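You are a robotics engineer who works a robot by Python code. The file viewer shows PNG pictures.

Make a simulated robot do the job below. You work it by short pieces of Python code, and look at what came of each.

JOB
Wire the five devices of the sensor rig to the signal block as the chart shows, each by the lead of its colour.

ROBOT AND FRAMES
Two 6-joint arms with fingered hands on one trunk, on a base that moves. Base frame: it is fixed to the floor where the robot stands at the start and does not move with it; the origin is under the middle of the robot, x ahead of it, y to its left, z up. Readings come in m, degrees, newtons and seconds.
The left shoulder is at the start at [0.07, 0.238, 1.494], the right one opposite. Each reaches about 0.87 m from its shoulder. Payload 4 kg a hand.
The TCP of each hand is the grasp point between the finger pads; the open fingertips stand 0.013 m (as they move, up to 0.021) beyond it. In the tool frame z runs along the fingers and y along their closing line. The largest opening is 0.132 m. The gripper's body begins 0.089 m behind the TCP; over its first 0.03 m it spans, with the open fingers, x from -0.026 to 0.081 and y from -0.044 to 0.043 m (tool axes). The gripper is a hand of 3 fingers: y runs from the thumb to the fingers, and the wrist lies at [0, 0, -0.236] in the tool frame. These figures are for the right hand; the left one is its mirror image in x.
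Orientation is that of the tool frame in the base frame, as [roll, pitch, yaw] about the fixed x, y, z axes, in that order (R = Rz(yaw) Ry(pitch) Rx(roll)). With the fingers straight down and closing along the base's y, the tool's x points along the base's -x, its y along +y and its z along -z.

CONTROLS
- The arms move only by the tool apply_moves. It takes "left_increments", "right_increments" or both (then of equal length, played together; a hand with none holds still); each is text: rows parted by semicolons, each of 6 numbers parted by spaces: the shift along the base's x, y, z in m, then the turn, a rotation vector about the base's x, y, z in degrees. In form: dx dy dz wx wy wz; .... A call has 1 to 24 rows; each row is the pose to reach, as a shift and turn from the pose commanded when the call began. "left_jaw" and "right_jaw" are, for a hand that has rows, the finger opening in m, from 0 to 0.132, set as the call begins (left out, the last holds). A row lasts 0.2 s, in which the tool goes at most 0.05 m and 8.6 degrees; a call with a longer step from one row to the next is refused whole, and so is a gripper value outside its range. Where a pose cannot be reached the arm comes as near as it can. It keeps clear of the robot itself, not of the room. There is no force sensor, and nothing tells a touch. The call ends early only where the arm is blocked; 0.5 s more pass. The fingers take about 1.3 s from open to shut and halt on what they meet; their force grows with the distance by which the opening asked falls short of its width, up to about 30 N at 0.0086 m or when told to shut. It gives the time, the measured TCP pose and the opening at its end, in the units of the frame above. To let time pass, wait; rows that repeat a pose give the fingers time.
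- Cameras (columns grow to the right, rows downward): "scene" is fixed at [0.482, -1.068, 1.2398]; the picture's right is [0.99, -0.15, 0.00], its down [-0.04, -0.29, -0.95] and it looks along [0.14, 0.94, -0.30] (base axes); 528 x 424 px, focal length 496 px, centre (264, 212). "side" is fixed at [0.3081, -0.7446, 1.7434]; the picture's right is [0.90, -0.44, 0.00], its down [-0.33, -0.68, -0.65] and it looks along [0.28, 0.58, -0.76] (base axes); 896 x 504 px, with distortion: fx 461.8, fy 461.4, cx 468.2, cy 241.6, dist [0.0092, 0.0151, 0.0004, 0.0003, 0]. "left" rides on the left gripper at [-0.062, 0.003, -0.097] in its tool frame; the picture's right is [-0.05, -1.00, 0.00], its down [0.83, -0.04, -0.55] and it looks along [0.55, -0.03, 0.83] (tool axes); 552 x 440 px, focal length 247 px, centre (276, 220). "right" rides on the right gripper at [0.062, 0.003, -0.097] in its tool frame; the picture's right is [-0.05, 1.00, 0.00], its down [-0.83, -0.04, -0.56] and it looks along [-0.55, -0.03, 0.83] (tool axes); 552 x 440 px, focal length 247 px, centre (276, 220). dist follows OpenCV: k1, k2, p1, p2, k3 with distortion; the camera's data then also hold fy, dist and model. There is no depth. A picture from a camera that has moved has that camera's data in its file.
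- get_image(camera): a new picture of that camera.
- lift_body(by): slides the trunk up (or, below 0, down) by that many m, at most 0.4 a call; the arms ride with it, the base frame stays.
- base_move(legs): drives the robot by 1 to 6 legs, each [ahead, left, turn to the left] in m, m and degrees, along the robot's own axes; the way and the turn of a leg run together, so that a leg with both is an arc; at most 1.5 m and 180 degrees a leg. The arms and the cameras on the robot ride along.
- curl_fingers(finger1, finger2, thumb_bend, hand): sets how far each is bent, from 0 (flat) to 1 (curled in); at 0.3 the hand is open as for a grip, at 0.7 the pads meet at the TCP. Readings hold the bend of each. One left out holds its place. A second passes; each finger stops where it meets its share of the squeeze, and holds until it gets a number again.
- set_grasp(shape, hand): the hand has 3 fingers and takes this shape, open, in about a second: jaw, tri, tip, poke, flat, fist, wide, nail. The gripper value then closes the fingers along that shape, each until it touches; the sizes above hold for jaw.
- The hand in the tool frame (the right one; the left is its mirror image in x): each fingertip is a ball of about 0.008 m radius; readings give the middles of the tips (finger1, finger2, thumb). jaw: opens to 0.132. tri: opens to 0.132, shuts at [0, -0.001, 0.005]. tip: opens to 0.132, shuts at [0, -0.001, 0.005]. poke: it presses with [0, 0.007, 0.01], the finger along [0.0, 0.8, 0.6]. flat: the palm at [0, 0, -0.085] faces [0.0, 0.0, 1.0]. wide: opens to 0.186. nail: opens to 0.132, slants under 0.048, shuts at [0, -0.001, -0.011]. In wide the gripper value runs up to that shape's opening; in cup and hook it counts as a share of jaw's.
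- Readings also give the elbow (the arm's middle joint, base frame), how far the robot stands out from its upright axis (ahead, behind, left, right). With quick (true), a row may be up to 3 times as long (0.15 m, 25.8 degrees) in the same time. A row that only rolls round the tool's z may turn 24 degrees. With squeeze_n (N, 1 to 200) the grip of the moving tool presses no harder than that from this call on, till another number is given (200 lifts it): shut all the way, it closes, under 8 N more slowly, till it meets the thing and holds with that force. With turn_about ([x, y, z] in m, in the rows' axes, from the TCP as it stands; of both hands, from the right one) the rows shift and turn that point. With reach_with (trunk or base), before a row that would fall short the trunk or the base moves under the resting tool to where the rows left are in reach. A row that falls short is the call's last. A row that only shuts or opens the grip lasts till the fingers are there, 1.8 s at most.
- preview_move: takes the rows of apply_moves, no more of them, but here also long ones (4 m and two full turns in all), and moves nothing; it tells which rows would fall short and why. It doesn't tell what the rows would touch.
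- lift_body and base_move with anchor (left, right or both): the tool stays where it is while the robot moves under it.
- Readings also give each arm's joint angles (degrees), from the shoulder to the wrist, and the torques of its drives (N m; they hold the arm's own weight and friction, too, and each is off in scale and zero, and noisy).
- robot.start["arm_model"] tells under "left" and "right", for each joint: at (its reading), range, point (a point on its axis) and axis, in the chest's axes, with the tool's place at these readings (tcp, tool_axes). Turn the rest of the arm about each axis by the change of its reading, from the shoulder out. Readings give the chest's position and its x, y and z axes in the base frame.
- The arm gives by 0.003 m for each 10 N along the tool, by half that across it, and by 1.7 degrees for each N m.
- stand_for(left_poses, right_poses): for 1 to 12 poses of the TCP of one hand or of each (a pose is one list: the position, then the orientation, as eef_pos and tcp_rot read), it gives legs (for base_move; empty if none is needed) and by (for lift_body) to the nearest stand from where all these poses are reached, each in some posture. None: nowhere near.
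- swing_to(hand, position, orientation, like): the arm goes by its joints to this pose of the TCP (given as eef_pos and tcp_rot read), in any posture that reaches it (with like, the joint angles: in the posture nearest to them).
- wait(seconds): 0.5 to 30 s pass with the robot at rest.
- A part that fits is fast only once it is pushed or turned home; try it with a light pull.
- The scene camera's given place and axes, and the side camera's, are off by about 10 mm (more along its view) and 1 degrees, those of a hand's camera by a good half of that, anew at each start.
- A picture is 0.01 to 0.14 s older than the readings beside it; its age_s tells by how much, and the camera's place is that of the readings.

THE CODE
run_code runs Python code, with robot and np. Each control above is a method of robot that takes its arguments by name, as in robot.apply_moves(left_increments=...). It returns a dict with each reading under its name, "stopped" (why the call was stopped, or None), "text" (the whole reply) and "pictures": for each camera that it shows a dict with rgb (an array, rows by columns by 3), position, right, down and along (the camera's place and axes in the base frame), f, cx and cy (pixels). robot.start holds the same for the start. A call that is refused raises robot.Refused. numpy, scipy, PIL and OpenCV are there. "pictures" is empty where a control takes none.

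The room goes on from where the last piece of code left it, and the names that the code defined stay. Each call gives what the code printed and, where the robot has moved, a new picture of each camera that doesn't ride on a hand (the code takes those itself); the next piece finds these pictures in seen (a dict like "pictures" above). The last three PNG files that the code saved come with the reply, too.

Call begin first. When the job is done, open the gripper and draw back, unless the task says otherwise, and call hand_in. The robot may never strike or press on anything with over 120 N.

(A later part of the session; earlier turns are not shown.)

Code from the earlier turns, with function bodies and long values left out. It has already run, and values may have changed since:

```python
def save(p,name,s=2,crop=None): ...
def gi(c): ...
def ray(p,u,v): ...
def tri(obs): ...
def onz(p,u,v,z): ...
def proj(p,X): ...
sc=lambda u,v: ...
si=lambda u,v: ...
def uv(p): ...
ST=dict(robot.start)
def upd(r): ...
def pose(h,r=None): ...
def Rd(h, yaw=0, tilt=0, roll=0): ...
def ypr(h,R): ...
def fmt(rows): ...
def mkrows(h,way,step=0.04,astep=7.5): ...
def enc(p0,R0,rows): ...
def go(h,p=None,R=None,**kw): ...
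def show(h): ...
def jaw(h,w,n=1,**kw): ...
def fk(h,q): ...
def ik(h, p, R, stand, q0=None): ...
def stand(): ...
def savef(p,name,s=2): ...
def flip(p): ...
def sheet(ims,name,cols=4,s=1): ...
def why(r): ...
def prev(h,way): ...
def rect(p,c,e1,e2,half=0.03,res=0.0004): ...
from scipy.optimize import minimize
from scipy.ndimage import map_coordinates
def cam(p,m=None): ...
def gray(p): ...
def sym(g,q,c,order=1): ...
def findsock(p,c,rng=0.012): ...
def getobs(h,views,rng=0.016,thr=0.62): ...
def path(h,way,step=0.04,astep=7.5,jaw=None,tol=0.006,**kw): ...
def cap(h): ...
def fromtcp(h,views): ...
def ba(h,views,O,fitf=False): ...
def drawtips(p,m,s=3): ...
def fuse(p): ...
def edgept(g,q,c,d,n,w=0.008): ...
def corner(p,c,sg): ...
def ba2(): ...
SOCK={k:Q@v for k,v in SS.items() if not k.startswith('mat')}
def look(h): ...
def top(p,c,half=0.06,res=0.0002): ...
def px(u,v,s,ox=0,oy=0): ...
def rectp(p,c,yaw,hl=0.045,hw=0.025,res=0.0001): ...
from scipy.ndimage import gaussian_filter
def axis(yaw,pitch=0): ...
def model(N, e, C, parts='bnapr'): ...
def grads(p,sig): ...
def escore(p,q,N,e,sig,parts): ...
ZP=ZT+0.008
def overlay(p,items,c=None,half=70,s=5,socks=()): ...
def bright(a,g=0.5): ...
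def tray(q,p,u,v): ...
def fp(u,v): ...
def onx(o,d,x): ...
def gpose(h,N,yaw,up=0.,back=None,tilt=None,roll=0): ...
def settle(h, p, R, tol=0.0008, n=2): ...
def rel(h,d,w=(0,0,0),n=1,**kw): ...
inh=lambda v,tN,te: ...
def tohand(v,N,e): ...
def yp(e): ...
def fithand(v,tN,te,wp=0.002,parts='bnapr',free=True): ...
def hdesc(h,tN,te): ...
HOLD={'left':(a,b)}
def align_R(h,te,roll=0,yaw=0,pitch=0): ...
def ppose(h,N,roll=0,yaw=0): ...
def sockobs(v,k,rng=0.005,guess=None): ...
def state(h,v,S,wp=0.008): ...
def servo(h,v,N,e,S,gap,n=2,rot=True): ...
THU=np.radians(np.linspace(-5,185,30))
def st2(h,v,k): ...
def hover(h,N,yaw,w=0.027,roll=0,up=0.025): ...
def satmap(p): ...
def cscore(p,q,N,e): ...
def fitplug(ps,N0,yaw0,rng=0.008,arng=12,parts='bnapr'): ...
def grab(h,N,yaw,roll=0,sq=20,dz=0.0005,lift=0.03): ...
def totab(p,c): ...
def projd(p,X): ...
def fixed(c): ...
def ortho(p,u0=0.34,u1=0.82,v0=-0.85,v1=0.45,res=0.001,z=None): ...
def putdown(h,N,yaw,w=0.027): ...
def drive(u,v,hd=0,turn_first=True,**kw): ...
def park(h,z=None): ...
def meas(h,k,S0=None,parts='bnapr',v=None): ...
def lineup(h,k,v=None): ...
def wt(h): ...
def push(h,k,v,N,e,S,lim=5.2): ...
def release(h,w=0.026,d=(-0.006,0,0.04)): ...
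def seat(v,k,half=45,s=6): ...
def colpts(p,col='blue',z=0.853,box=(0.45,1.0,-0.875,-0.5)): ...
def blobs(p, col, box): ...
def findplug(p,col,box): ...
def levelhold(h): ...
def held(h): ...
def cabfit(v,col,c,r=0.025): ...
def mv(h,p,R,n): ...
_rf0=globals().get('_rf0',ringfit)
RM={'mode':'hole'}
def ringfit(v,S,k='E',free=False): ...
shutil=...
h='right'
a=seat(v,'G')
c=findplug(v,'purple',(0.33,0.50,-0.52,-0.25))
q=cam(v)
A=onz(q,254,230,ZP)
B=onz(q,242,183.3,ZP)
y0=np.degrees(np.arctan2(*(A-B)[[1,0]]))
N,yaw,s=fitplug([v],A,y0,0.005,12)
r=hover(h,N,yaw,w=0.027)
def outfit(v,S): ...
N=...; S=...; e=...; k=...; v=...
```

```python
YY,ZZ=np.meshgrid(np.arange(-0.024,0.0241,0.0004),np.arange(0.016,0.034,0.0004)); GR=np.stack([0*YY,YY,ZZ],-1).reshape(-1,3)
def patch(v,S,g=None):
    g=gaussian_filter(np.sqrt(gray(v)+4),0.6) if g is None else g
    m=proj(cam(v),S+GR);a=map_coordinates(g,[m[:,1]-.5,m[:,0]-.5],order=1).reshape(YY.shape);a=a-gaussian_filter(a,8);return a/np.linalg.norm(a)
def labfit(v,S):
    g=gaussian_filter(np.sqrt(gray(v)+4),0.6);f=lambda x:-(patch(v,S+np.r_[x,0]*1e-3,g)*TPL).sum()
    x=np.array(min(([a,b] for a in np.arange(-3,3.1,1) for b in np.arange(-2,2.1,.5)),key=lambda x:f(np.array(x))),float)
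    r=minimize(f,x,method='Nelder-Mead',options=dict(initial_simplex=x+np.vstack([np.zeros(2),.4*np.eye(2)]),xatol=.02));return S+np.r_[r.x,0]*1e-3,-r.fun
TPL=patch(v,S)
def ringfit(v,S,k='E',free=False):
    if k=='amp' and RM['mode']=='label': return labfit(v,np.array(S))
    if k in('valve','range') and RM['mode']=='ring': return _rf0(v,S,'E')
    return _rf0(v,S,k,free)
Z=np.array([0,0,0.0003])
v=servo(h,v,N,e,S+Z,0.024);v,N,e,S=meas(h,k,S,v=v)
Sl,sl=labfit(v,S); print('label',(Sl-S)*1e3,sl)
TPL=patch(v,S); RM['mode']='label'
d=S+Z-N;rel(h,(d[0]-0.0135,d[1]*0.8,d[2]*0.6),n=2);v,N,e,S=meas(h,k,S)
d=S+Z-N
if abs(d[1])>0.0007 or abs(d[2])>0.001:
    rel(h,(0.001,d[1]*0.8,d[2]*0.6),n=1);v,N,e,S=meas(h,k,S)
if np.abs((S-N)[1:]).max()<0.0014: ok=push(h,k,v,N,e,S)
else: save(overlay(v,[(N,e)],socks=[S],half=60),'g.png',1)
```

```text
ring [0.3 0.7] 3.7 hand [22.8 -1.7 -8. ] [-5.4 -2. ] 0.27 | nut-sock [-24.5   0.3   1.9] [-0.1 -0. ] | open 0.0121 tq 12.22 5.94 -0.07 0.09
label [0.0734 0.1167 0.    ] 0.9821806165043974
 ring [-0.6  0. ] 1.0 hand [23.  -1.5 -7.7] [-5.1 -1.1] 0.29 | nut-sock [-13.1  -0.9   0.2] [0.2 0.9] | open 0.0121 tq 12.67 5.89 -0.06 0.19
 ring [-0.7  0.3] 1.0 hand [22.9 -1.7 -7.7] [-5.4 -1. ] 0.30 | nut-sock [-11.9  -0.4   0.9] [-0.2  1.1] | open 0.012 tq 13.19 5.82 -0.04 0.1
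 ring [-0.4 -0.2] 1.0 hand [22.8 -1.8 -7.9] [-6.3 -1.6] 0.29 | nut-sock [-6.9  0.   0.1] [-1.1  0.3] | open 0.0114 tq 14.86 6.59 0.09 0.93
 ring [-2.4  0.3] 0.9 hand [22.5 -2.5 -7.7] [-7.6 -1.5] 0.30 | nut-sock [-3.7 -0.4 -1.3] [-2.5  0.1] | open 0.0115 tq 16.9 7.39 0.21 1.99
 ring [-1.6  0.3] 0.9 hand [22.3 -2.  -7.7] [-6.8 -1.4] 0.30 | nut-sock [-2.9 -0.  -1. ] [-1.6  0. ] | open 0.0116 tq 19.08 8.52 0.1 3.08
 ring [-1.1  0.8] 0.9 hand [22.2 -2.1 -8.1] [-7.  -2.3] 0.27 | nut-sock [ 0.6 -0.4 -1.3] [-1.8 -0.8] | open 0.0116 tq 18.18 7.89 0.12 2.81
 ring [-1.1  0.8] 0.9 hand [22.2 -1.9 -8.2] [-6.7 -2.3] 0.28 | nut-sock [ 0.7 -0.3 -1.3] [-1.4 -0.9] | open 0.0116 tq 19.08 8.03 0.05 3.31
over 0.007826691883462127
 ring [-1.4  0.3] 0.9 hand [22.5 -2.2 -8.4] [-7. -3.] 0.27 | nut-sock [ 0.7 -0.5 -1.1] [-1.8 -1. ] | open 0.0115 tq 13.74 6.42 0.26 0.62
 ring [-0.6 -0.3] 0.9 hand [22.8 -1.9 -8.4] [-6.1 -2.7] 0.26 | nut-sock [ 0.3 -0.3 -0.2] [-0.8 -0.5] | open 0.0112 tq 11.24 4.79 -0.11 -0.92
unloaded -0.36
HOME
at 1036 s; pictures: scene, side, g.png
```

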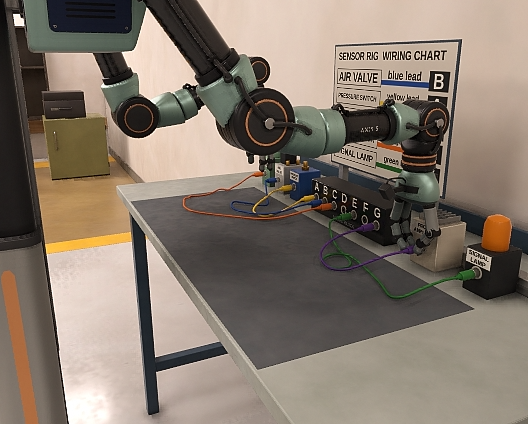

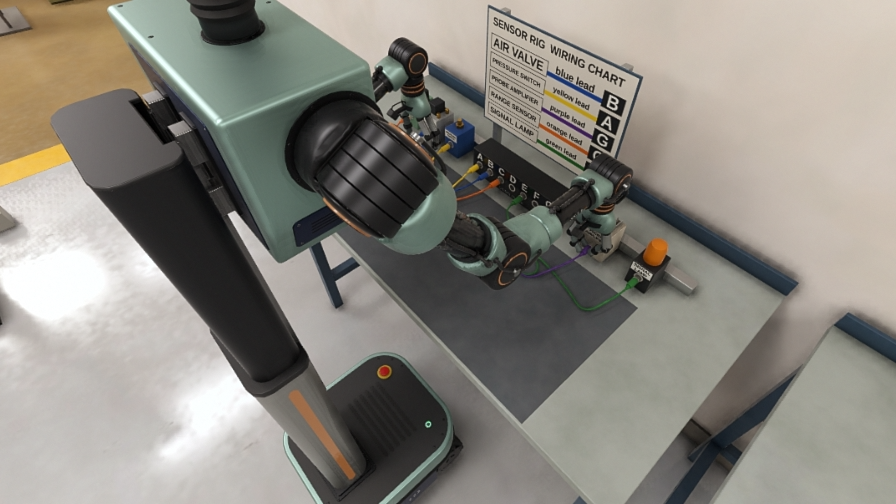

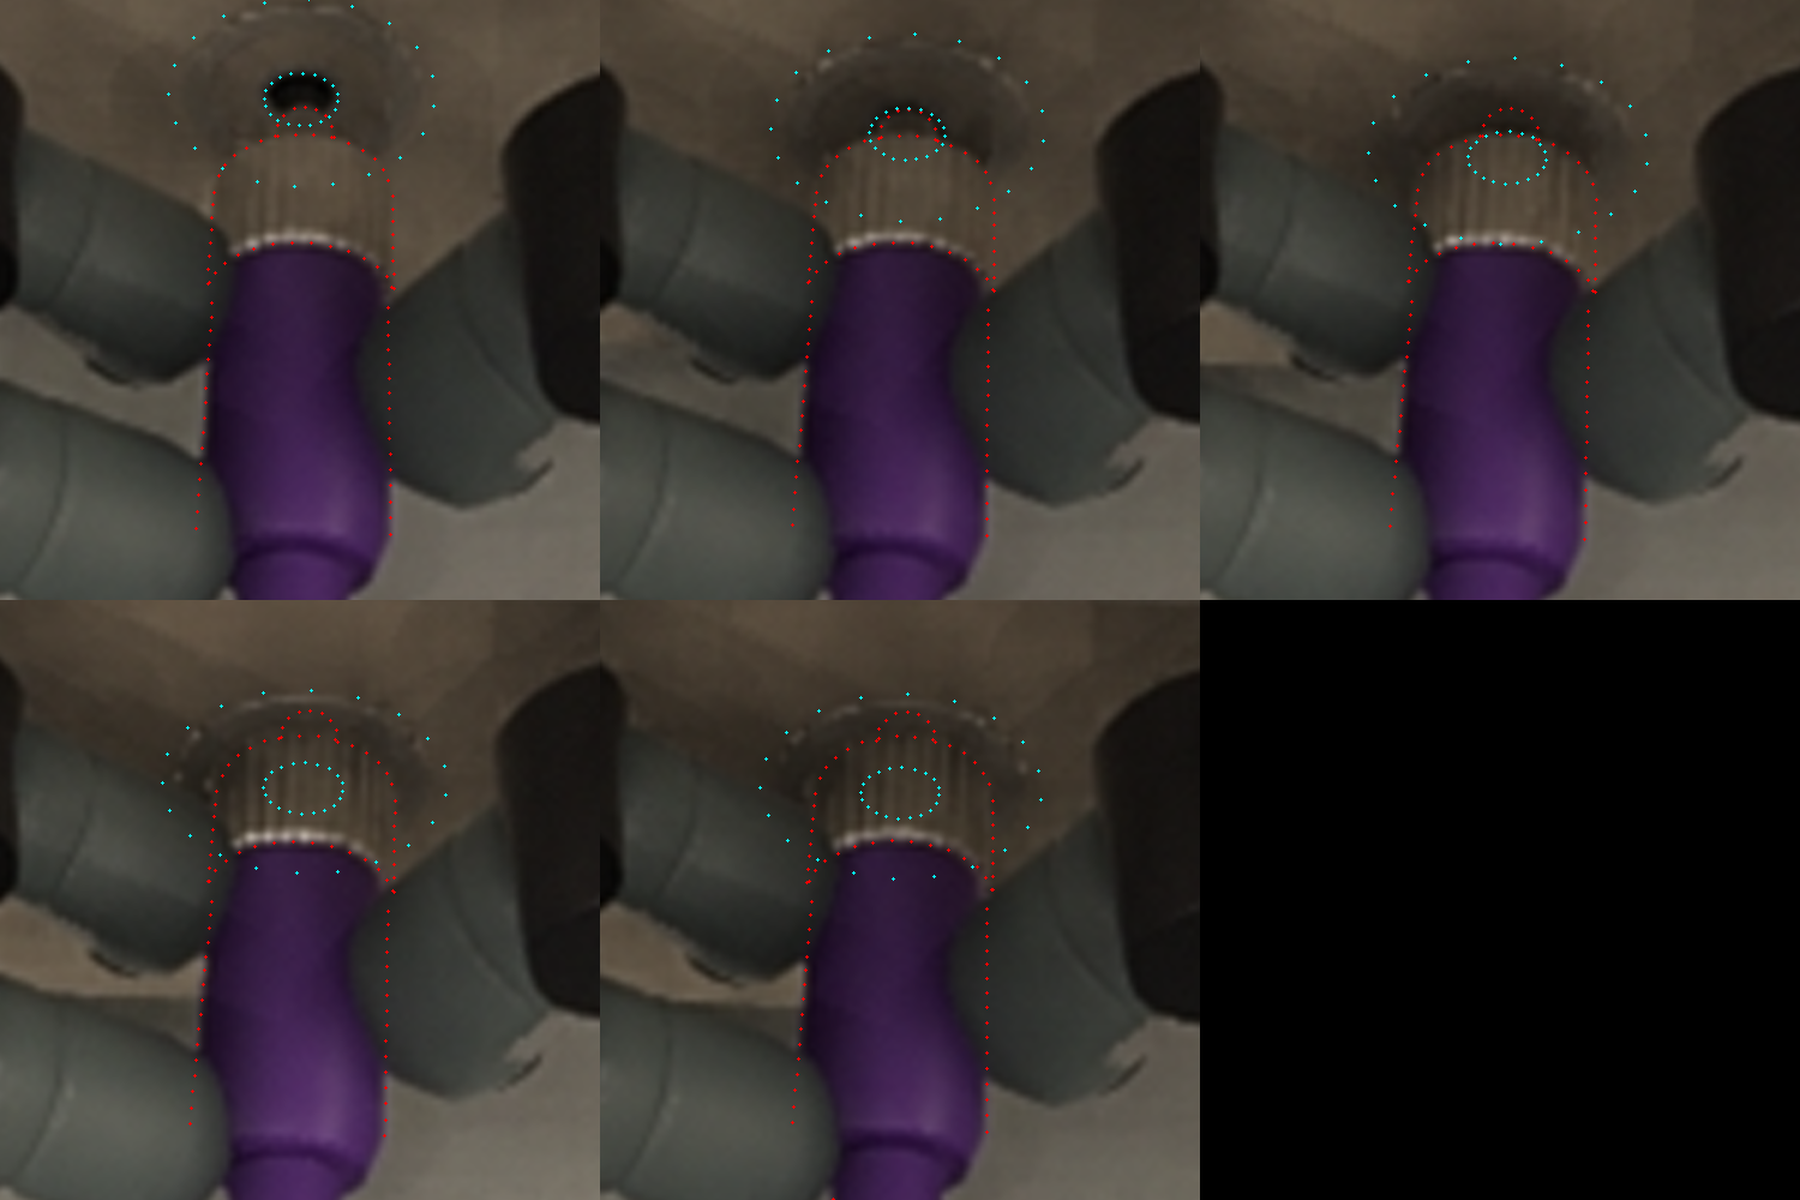

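```python
release(h); v=look(h); ims={'amp':seat(v,'amp')}; RM['mode']='hole'
go(h,(0.70,-0.49,0.965),Rd(h,0,3),jaw=0.06); park('right')
drive(0.185,-0.44,0)
h='left'; jaw(h,0.04)
for k in ['E','C','B','A']:
    ok=go(h,(0.745,SOCK[k][1],0.942),Rd(h,0,2.5)) if k!='E' else path(h,[((0.72,SOCK[k][1],0.96),Rd(h,0,2.5)),((0.745,SOCK[k][1],0.942),Rd(h,0,2.5))])
    v=look(h); ims[k]=seat(v,k)
    if k=='C': save(flip(v),'b.png',1.5)
sheet(list(ims.values()),'a.png',3,1)
```

```text
amp seat: gap -1.6 mm yaw 0.4 pitch 6.7 score 0.43 [-1.4  0.3  0. ]
stand [ 0.1864 -0.4349  0.3578  1.4174]
E seat: gap -0.8 mm yaw 0.7 pitch -1.4 score 0.53 [0.6 0.  0. ]
C seat: gap -1.7 mm yaw -2.5 pitch 7.8 score 0.68 [ 0.7 -1.2  0. ]
B seat: gap -1.3 mm yaw -2.7 pitch 5.7 score 0.61 [0.6 0.3 0. ]
A seat: gap -0.9 mm yaw 0.2 pitch 3.4 score 0.72 [-0.7 -0.9  0. ]
at 1051 s; pictures: scene, side, b.png, a.png
```

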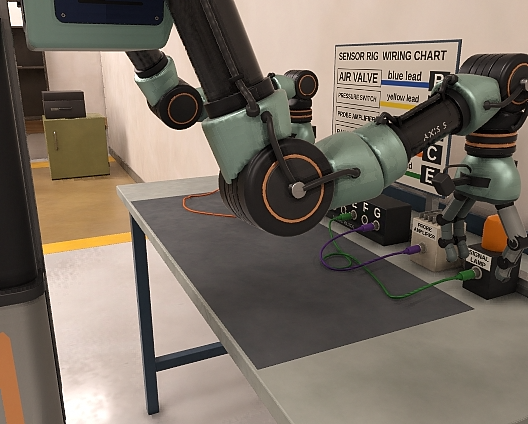

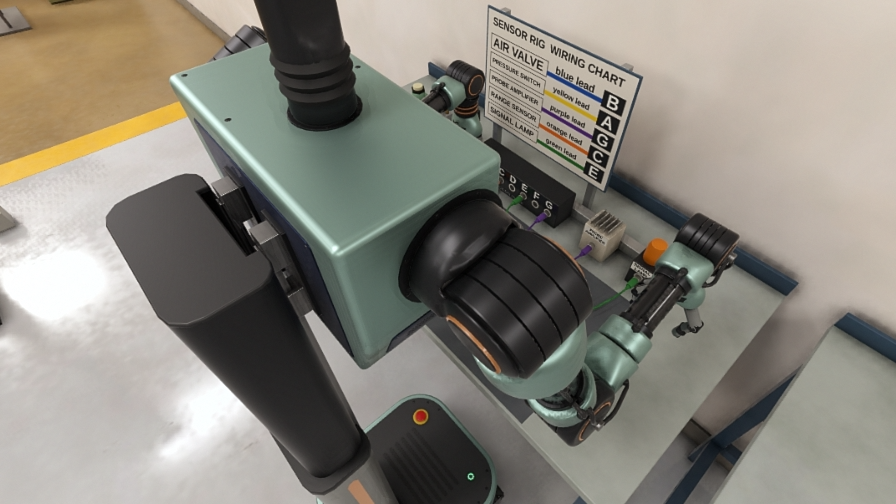

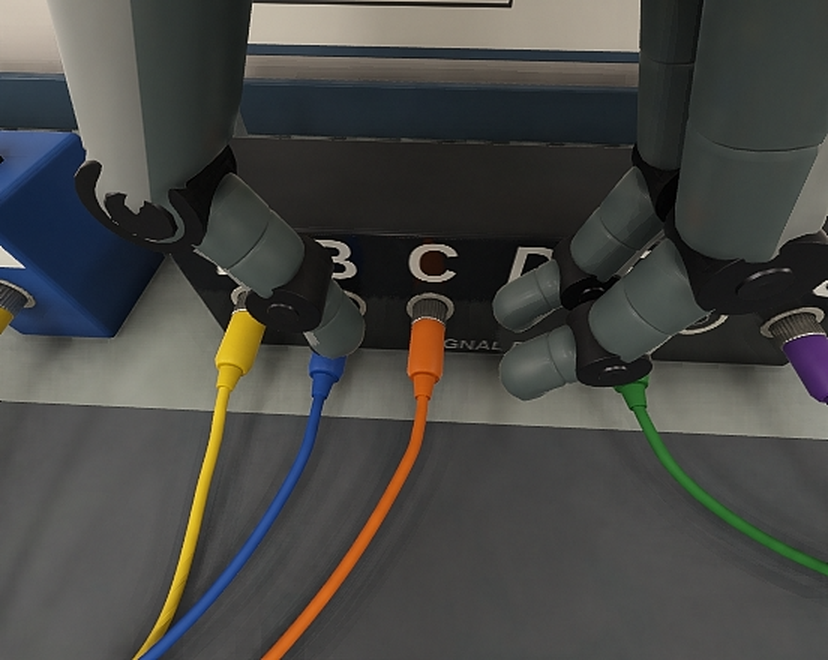

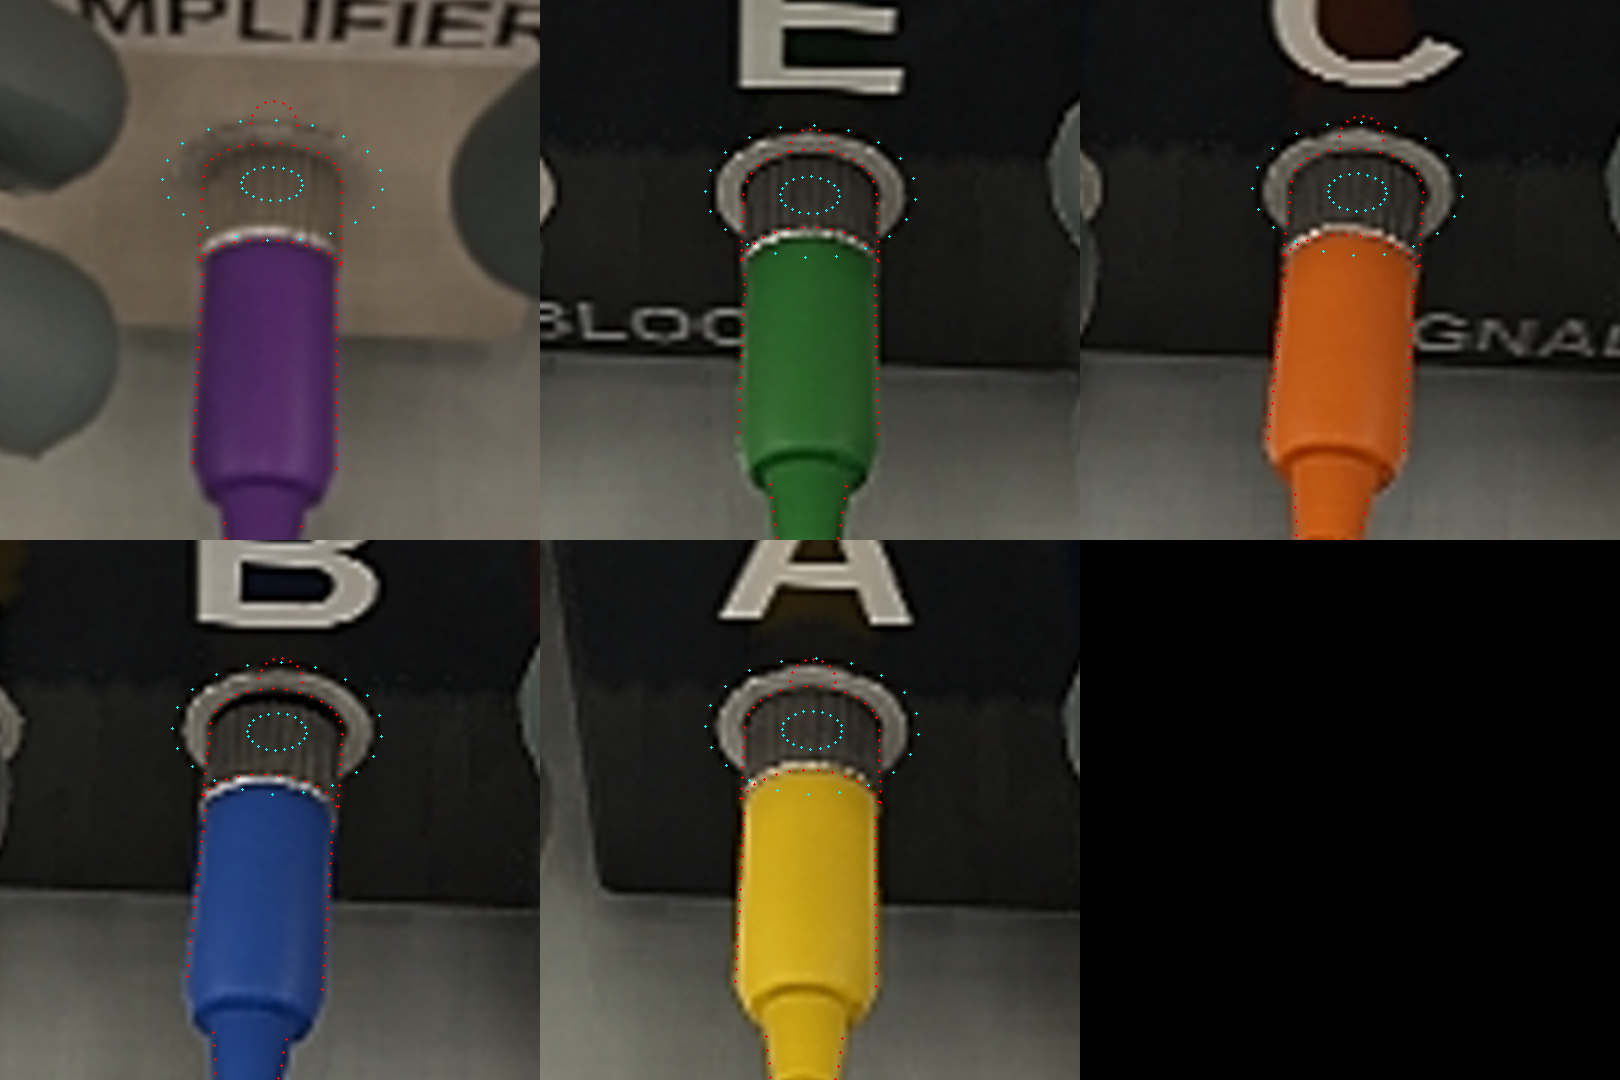

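```python
k='B'
go(h,(0.755,SOCK[k][1],0.935),Rd(h,0,2.5),jaw=0.024); v=look(h)
S,_=ringfit(v,SOCK[k],k); N=S-[0.001,0,0]
p,R=gpose(h,N,-1.5,0.018,back=0.0228); go(h,p,R,step=0.01); v=look(h); S,_=ringfit(v,SOCK[k],k); N=S-[0.001,0,0]
o=[overlay(v,[(N,axis(-1.5))],socks=[S],half=60)]
p,R=gpose(h,N,-1.5,0.0005,back=0.0228); rel(h,p-v['tp'],n=4); v=look(h); S,_=ringfit(v,SOCK[k],k); N=S-[0.001,0,0]
a,b,s=fithand(v,*tohand(v,N,axis(-1.5)),wp=0.008,parts='bnar'); N,e=inh(v,a,b); print(hdesc(h,a,b),s,(N-S)*1e3,ST[h+'_joint torques'],ST[h+'_fingertips'])
o.append(overlay(v,[(N,e)],socks=[S],half=60)); sheet(o,'a.png',2,1.3); save(flip(v),'b.png',1.5)
```

```text
(array([22.7, -0.6, -7.5]), array([-1.1, -0.8])) 0.52270004355099 [-2.2239  0.2763  0.7487] [17.83, 1.56, -0.24, 5.79, -0.06, 0.42, -0.3] [[-0.0123, 0.0203, 0.0055], [0.0115, 0.0183, 0.0049], [-0.0002, -0.0204, 0.0044]]
at 1056 s; pictures: scene, side, a.png, b.png
```

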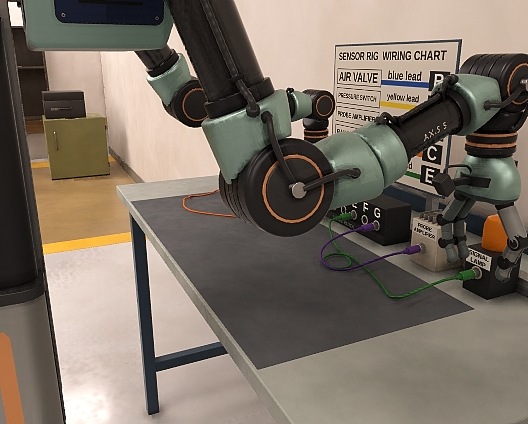

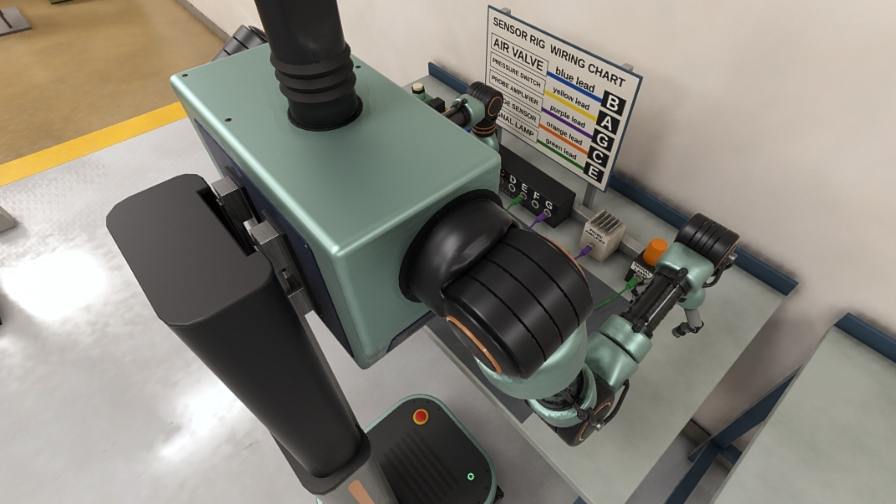

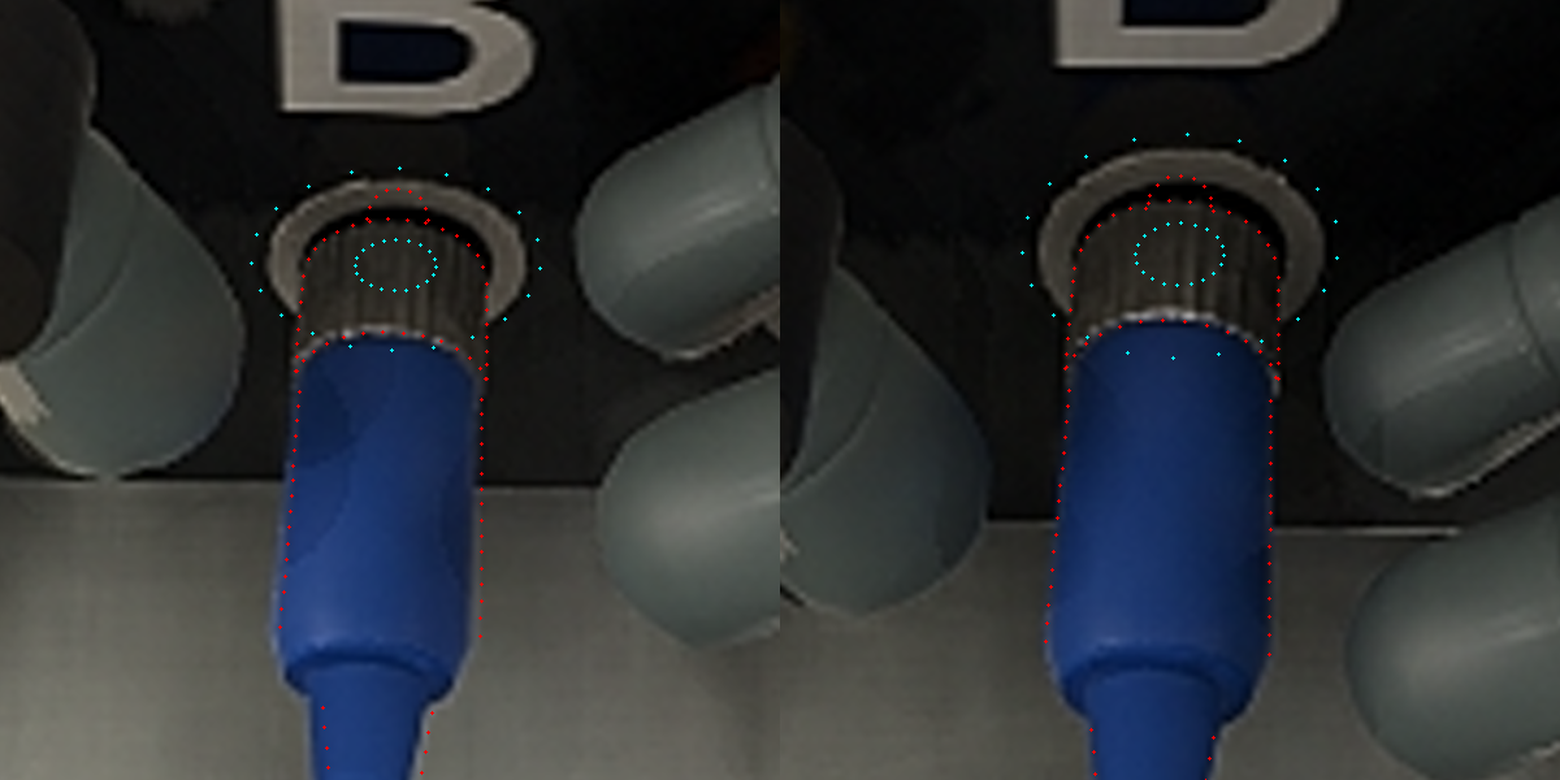

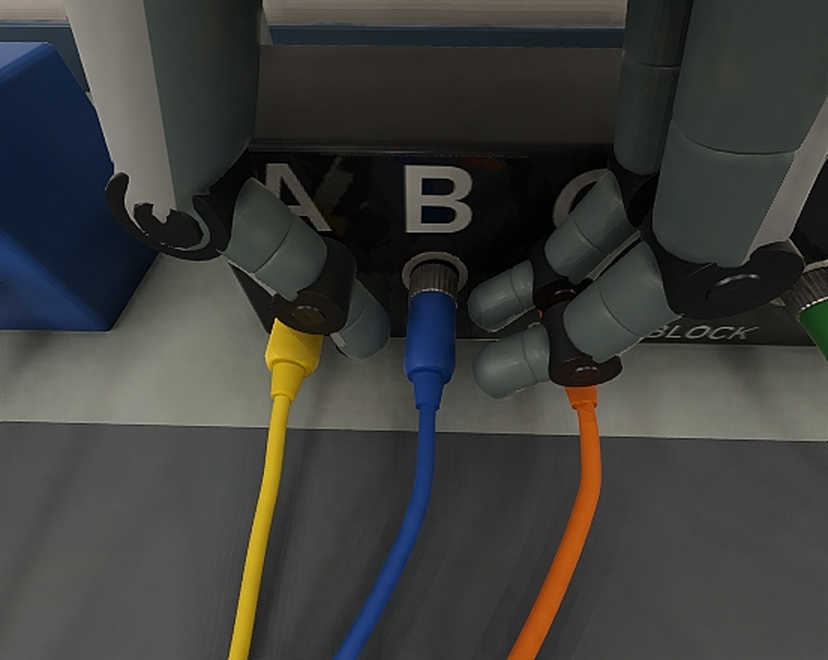

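```python
HOLD[h]=(a,b)
jaw(h,0.0,n=3,squeeze_n=26); v,N,e,S=meas(h,k,parts='bnar'); t0=wt(h); o=[overlay(v,[(N,e)],socks=[S],half=50)]
tot=0
for st_ in (0.004,0.003,0.003,0.002):
    rel(h,(st_,0,0),n=3); tot+=st_; v,N,e,S=meas(h,k,S,parts='bnar')
    if wt(h)-t0>3.0: break
o.append(overlay(v,[(N,e)],socks=[S],half=50))
z=(wt(h)-t0)*0.0026; rel(h,(-z,0,0),n=4); v,N,e,S=meas(h,k,S,parts='bnar')
z=(wt(h)-0.35)*0.0026; rel(h,(-z-0.002,0,0),n=3); v,N,e,S=meas(h,k,S,parts='bnar'); o.append(overlay(v,[(N,e)],socks=[S],half=50))
rel(h,(0.0035,0,0),n=2); v,N,e,S=meas(h,k,S,parts='bnar')
sheet(o,'a.png',3,1.2)
```

```text
ring [1.8 0.1] 6.1 hand [22.5 -0.3 -7.6] [ 0.5 -0.4] 0.39 | nut-sock [-2.6  0.2  1. ] [-0.9  2. ] | open 0.0102 tq 17.8 5.49 -0.25 0.59
 ring [ 1.1 -0.2] 6.2 hand [22.3 -0.5 -7.4] [0.2 0. ] 0.40 | nut-sock [-2.1  0.2  0.5] [-1.1  2.1] | open 0.0103 tq 20.63 6.4 -0.19 2.0
 ring [-0.2 -0.6] 5.8 hand [21.8 -0.2 -6.4] [0.6 1.8] 0.36 | nut-sock [-0.2  0.4  1. ] [-0.8  3.7] | open 0.0099 tq 22.82 7.39 -0.08 3.18
 ring [ 1.3 -0.2] 5.8 hand [21.7 -0.3 -6.1] [0.5 3.1] 0.38 | nut-sock [-1.2  0.2  2.2] [-0.9  4.6] | open 0.0099 tq 25.83 8.02 -0.02 4.49
 ring [ 0.2 -0.3] 5.6 hand [22.6 -0.2 -6.9] [0.5 1.4] 0.37 | nut-sock [-0.6  0.2  1.7] [-0.9  3.9] | open 0.0099 tq 15.42 5.14 -0.31 -0.25
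 ring [ 0.2 -0.3] 5.6 hand [22.6 -0.1 -6.9] [0.5 1.4] 0.37 | nut-sock [-0.6  0.3  1.6] [-0.9  3.8] | open 0.01 tq 15.6 4.87 -0.38 -0.26
 ring [ 1.  -0.9] 5.8 hand [22.3 -0.2 -6.5] [0.4 2.1] 0.37 | nut-sock [-0.6  0.2  1.7] [-1.1  4.3] | open 0.01 tq 18.05 5.15 -0.41 1.01
at 1066 s; pictures: scene, side, a.png
```

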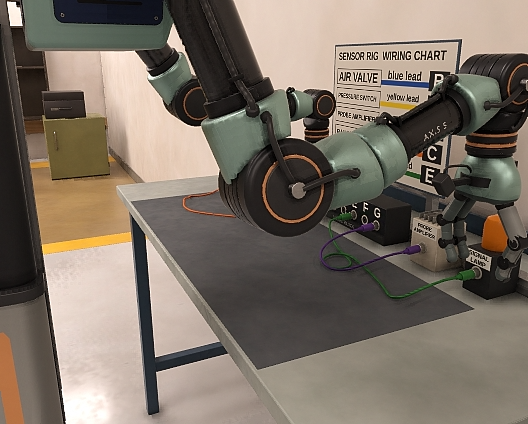

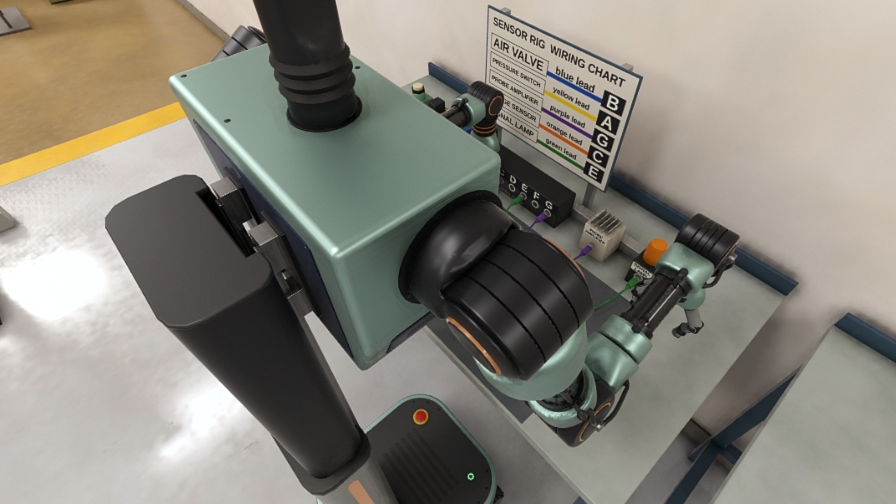

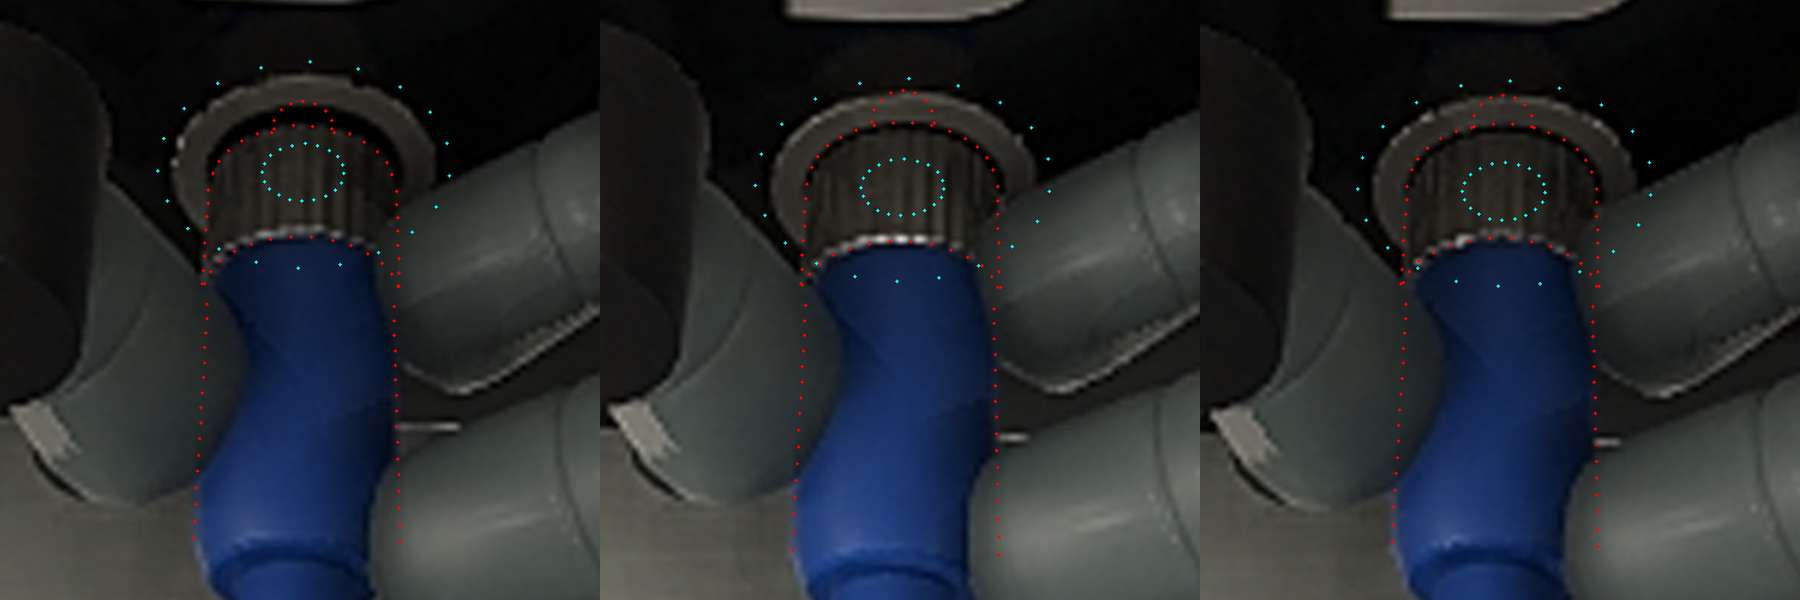

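```python
rel(h,(-0.0012,0,0),n=1); jaw(h,0.022,n=2); rel(h,(-0.002,0,0.035),n=5)
def seat2(v,k,half=40,s=6):
    S,_=ringfit(v,SOCK[k],k);q=cam(v)
    f=lambda g,y:-escore(v,q,S+[g*1e-3,0,0],axis(y,0),0.7,'bnar')
    best=min(((f(g,y),g,y) for g in np.arange(-5,2.1,0.25) for y in np.arange(-4,4.1,1)))
    print(k,'gap %.2f yaw %.0f score %.2f'%(-best[1],best[2],-best[0]))
    im=overlay(v,[],c=proj(q,S-[0.010,0,0]),half=half,s=s)
    return im
ims={}
def insp(h,k):
    c=pose(h)[0]; t=np.array([0.756,SOCK[k][1],0.930])
    way=[(t,Rd(h,0,2.5))] if abs(c[1]-t[1])<0.01 else [((0.745,c[1],0.94),Rd(h,0,2.5)),((0.745,t[1],0.94),Rd(h,0,2.5)),(t,Rd(h,0,2.5))]
    ok=path(h,way,step=0.03); v=look(h); ims[h+k]=seat2(v,k); return v
jaw(h,0.034)
for k in ['B','C','E','A']: insp(h,k)
rel(h,(-0.04,0,0.025),n=2); drive(0.185,-0.17,0)
RM['mode']='ring'
for k in ['press','valve','range']: insp(h,k)
sheet(list(ims.values()),'a.png',4,1)
```

```text
B gap -0.75 yaw -2 score 0.58
C gap -0.75 yaw -3 score 0.64
E gap -1.00 yaw 1 score 0.50
A gap -0.50 yaw 0 score 0.70
stand [ 0.1859 -0.1751 -0.1422  1.4159]
press gap -0.75 yaw 2 score 0.68
valve gap -1.00 yaw 0 score 0.55
range gap -0.00 yaw 1 score 0.59
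at 1089 s; pictures: scene, side, a.png
```

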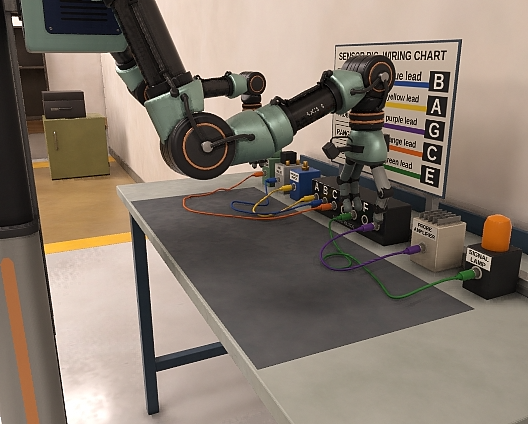

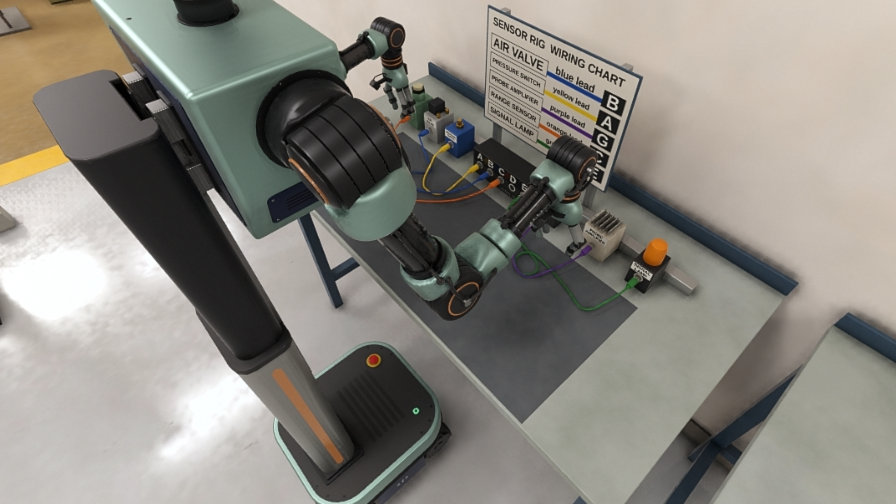

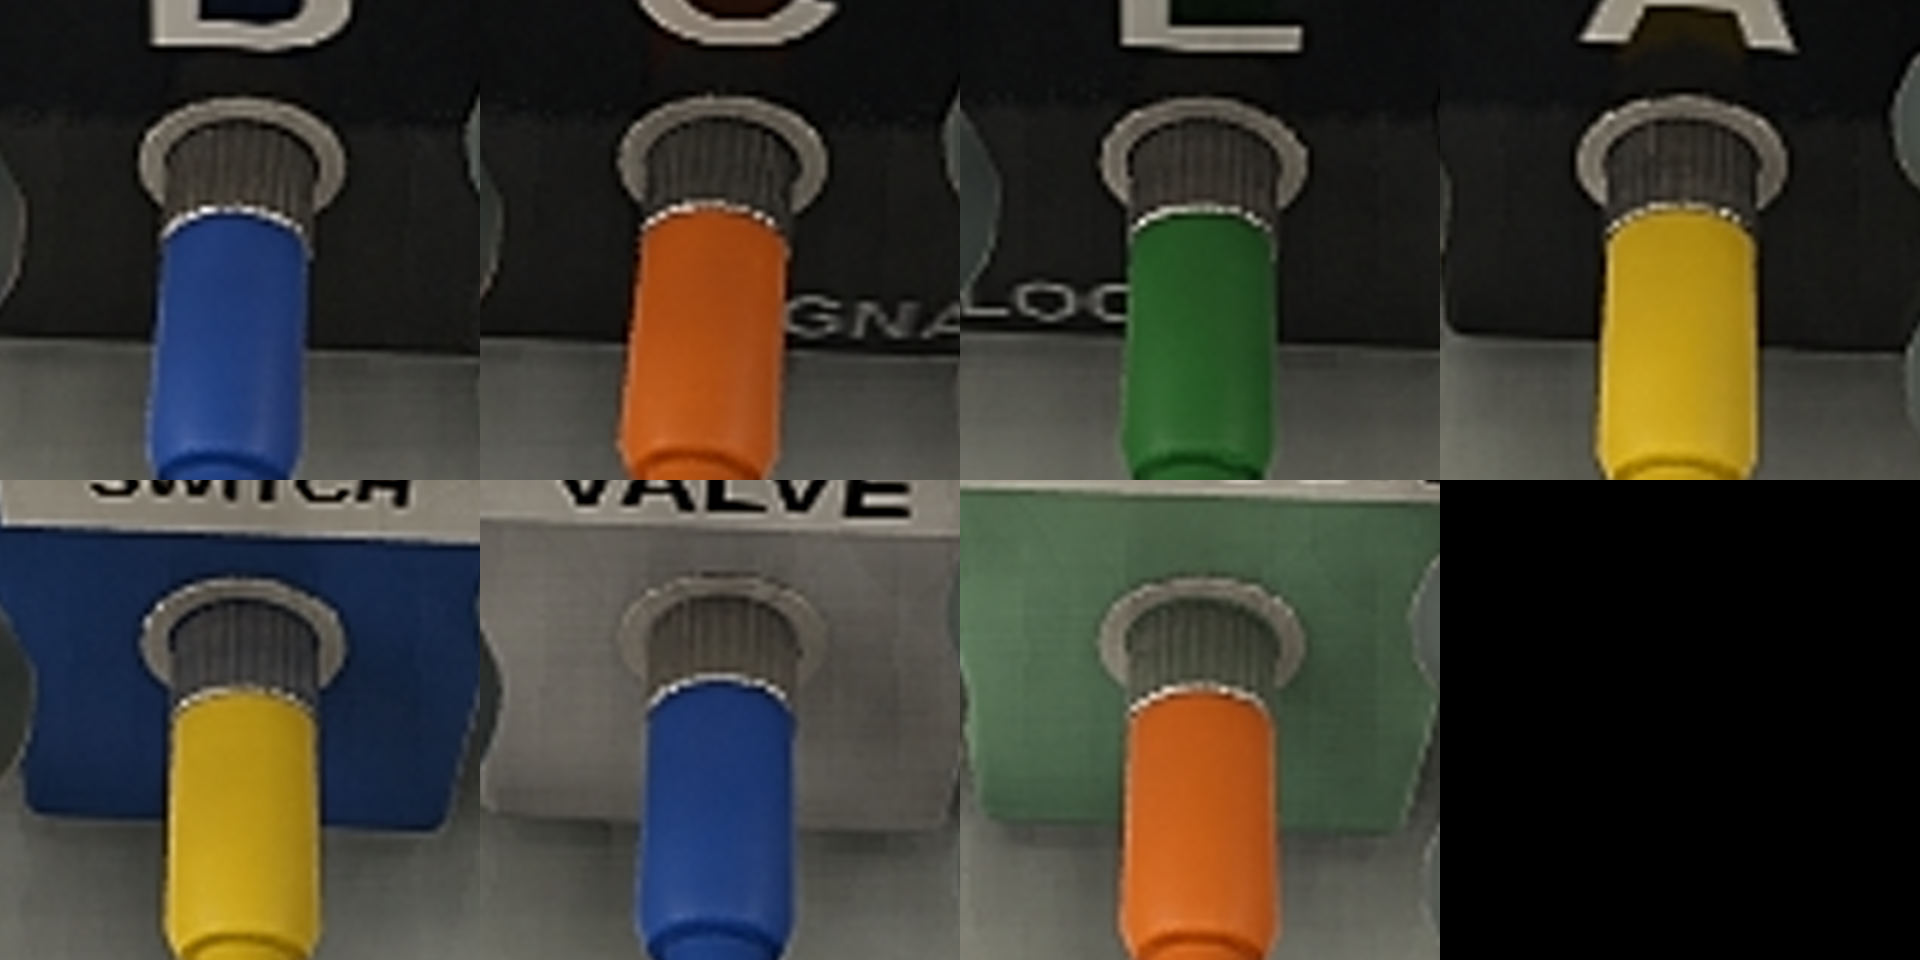

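```python
rel(h,(-0.05,0,0.03),n=2); park('left'); jaw('left',0.10)
h='right'; ims={}; drive(0.185,-0.07,0); jaw(h,0.034); RM['mode']='label'
go(h,(0.72,-0.30,0.955),Rd(h,0,2.5))
for k in ['E','G','amp']: insp(h,k)
rel(h,(-0.05,0,0.03),n=2); drive(0.185,-0.22,0)
insp(h,'lamp')
rel(h,(-0.05,0,0.03),n=2)
sheet(list(ims.values()),'a.png',4,1)
```

```text
stand [ 0.1869 -0.0683 -0.1422  1.4166]
E gap 0.25 yaw 1 score 0.44
G gap -1.00 yaw 0 score 0.47
amp gap -0.25 yaw 0 score 0.40
stand [ 0.1838 -0.2216  0.1578  1.4165]
lamp gap -0.25 yaw 0 score 0.47
at 1110 s; pictures: scene, side, a.png
```

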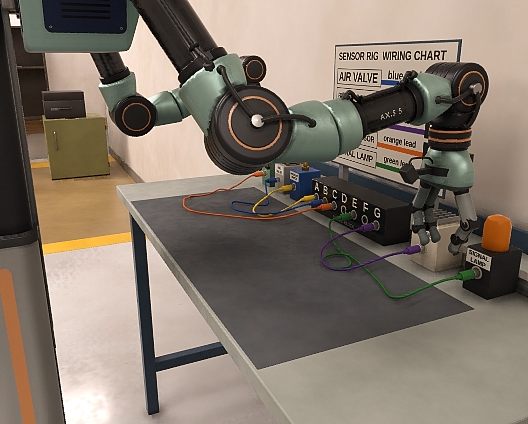

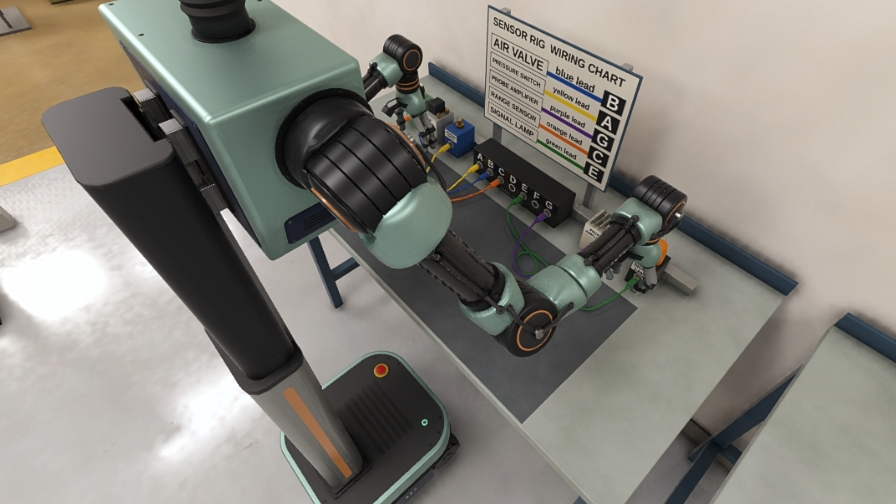

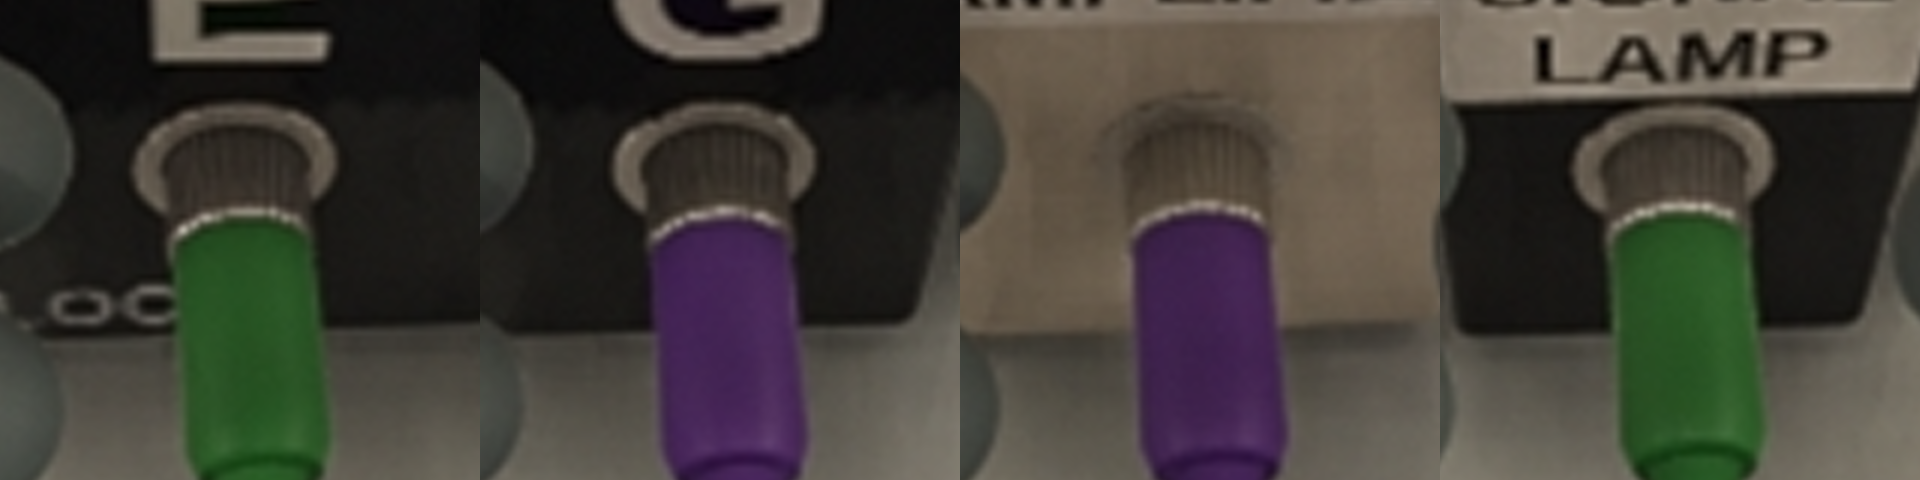

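```python
park('right'); jaw('right',0.12); jaw('left',0.12)
upd(robot.lift_body(by=0.07)); drive(-0.04,-0.20,0); upd(robot.wait(seconds=5))
show('left'); show('right')
s=fixed('side'); save(s['rgb'][0:430,270:720],'a.png',3)
s=fixed('scene'); save(s['rgb'][30:340,160:528],'b.png',3)
```

```text
stand [-0.0404 -0.2006 -0.1422  1.4861]
left [0.4497 0.0677 1.0431] [ 0.1  2.7 -0.4] open 0.1206 q [13.6, 6.3, 0.0, 99.5, 6.9, -110.3, -88.9] t 1123.3
right [ 0.4519 -0.4663  1.0378] [-0.2  2.8 -0. ] open 0.1195 q [13.1, 5.6, 0.0, 99.4, 5.8, -109.5, -88.7] t 1123.3
at 1123 s; pictures: scene, side, a.png, b.png
```

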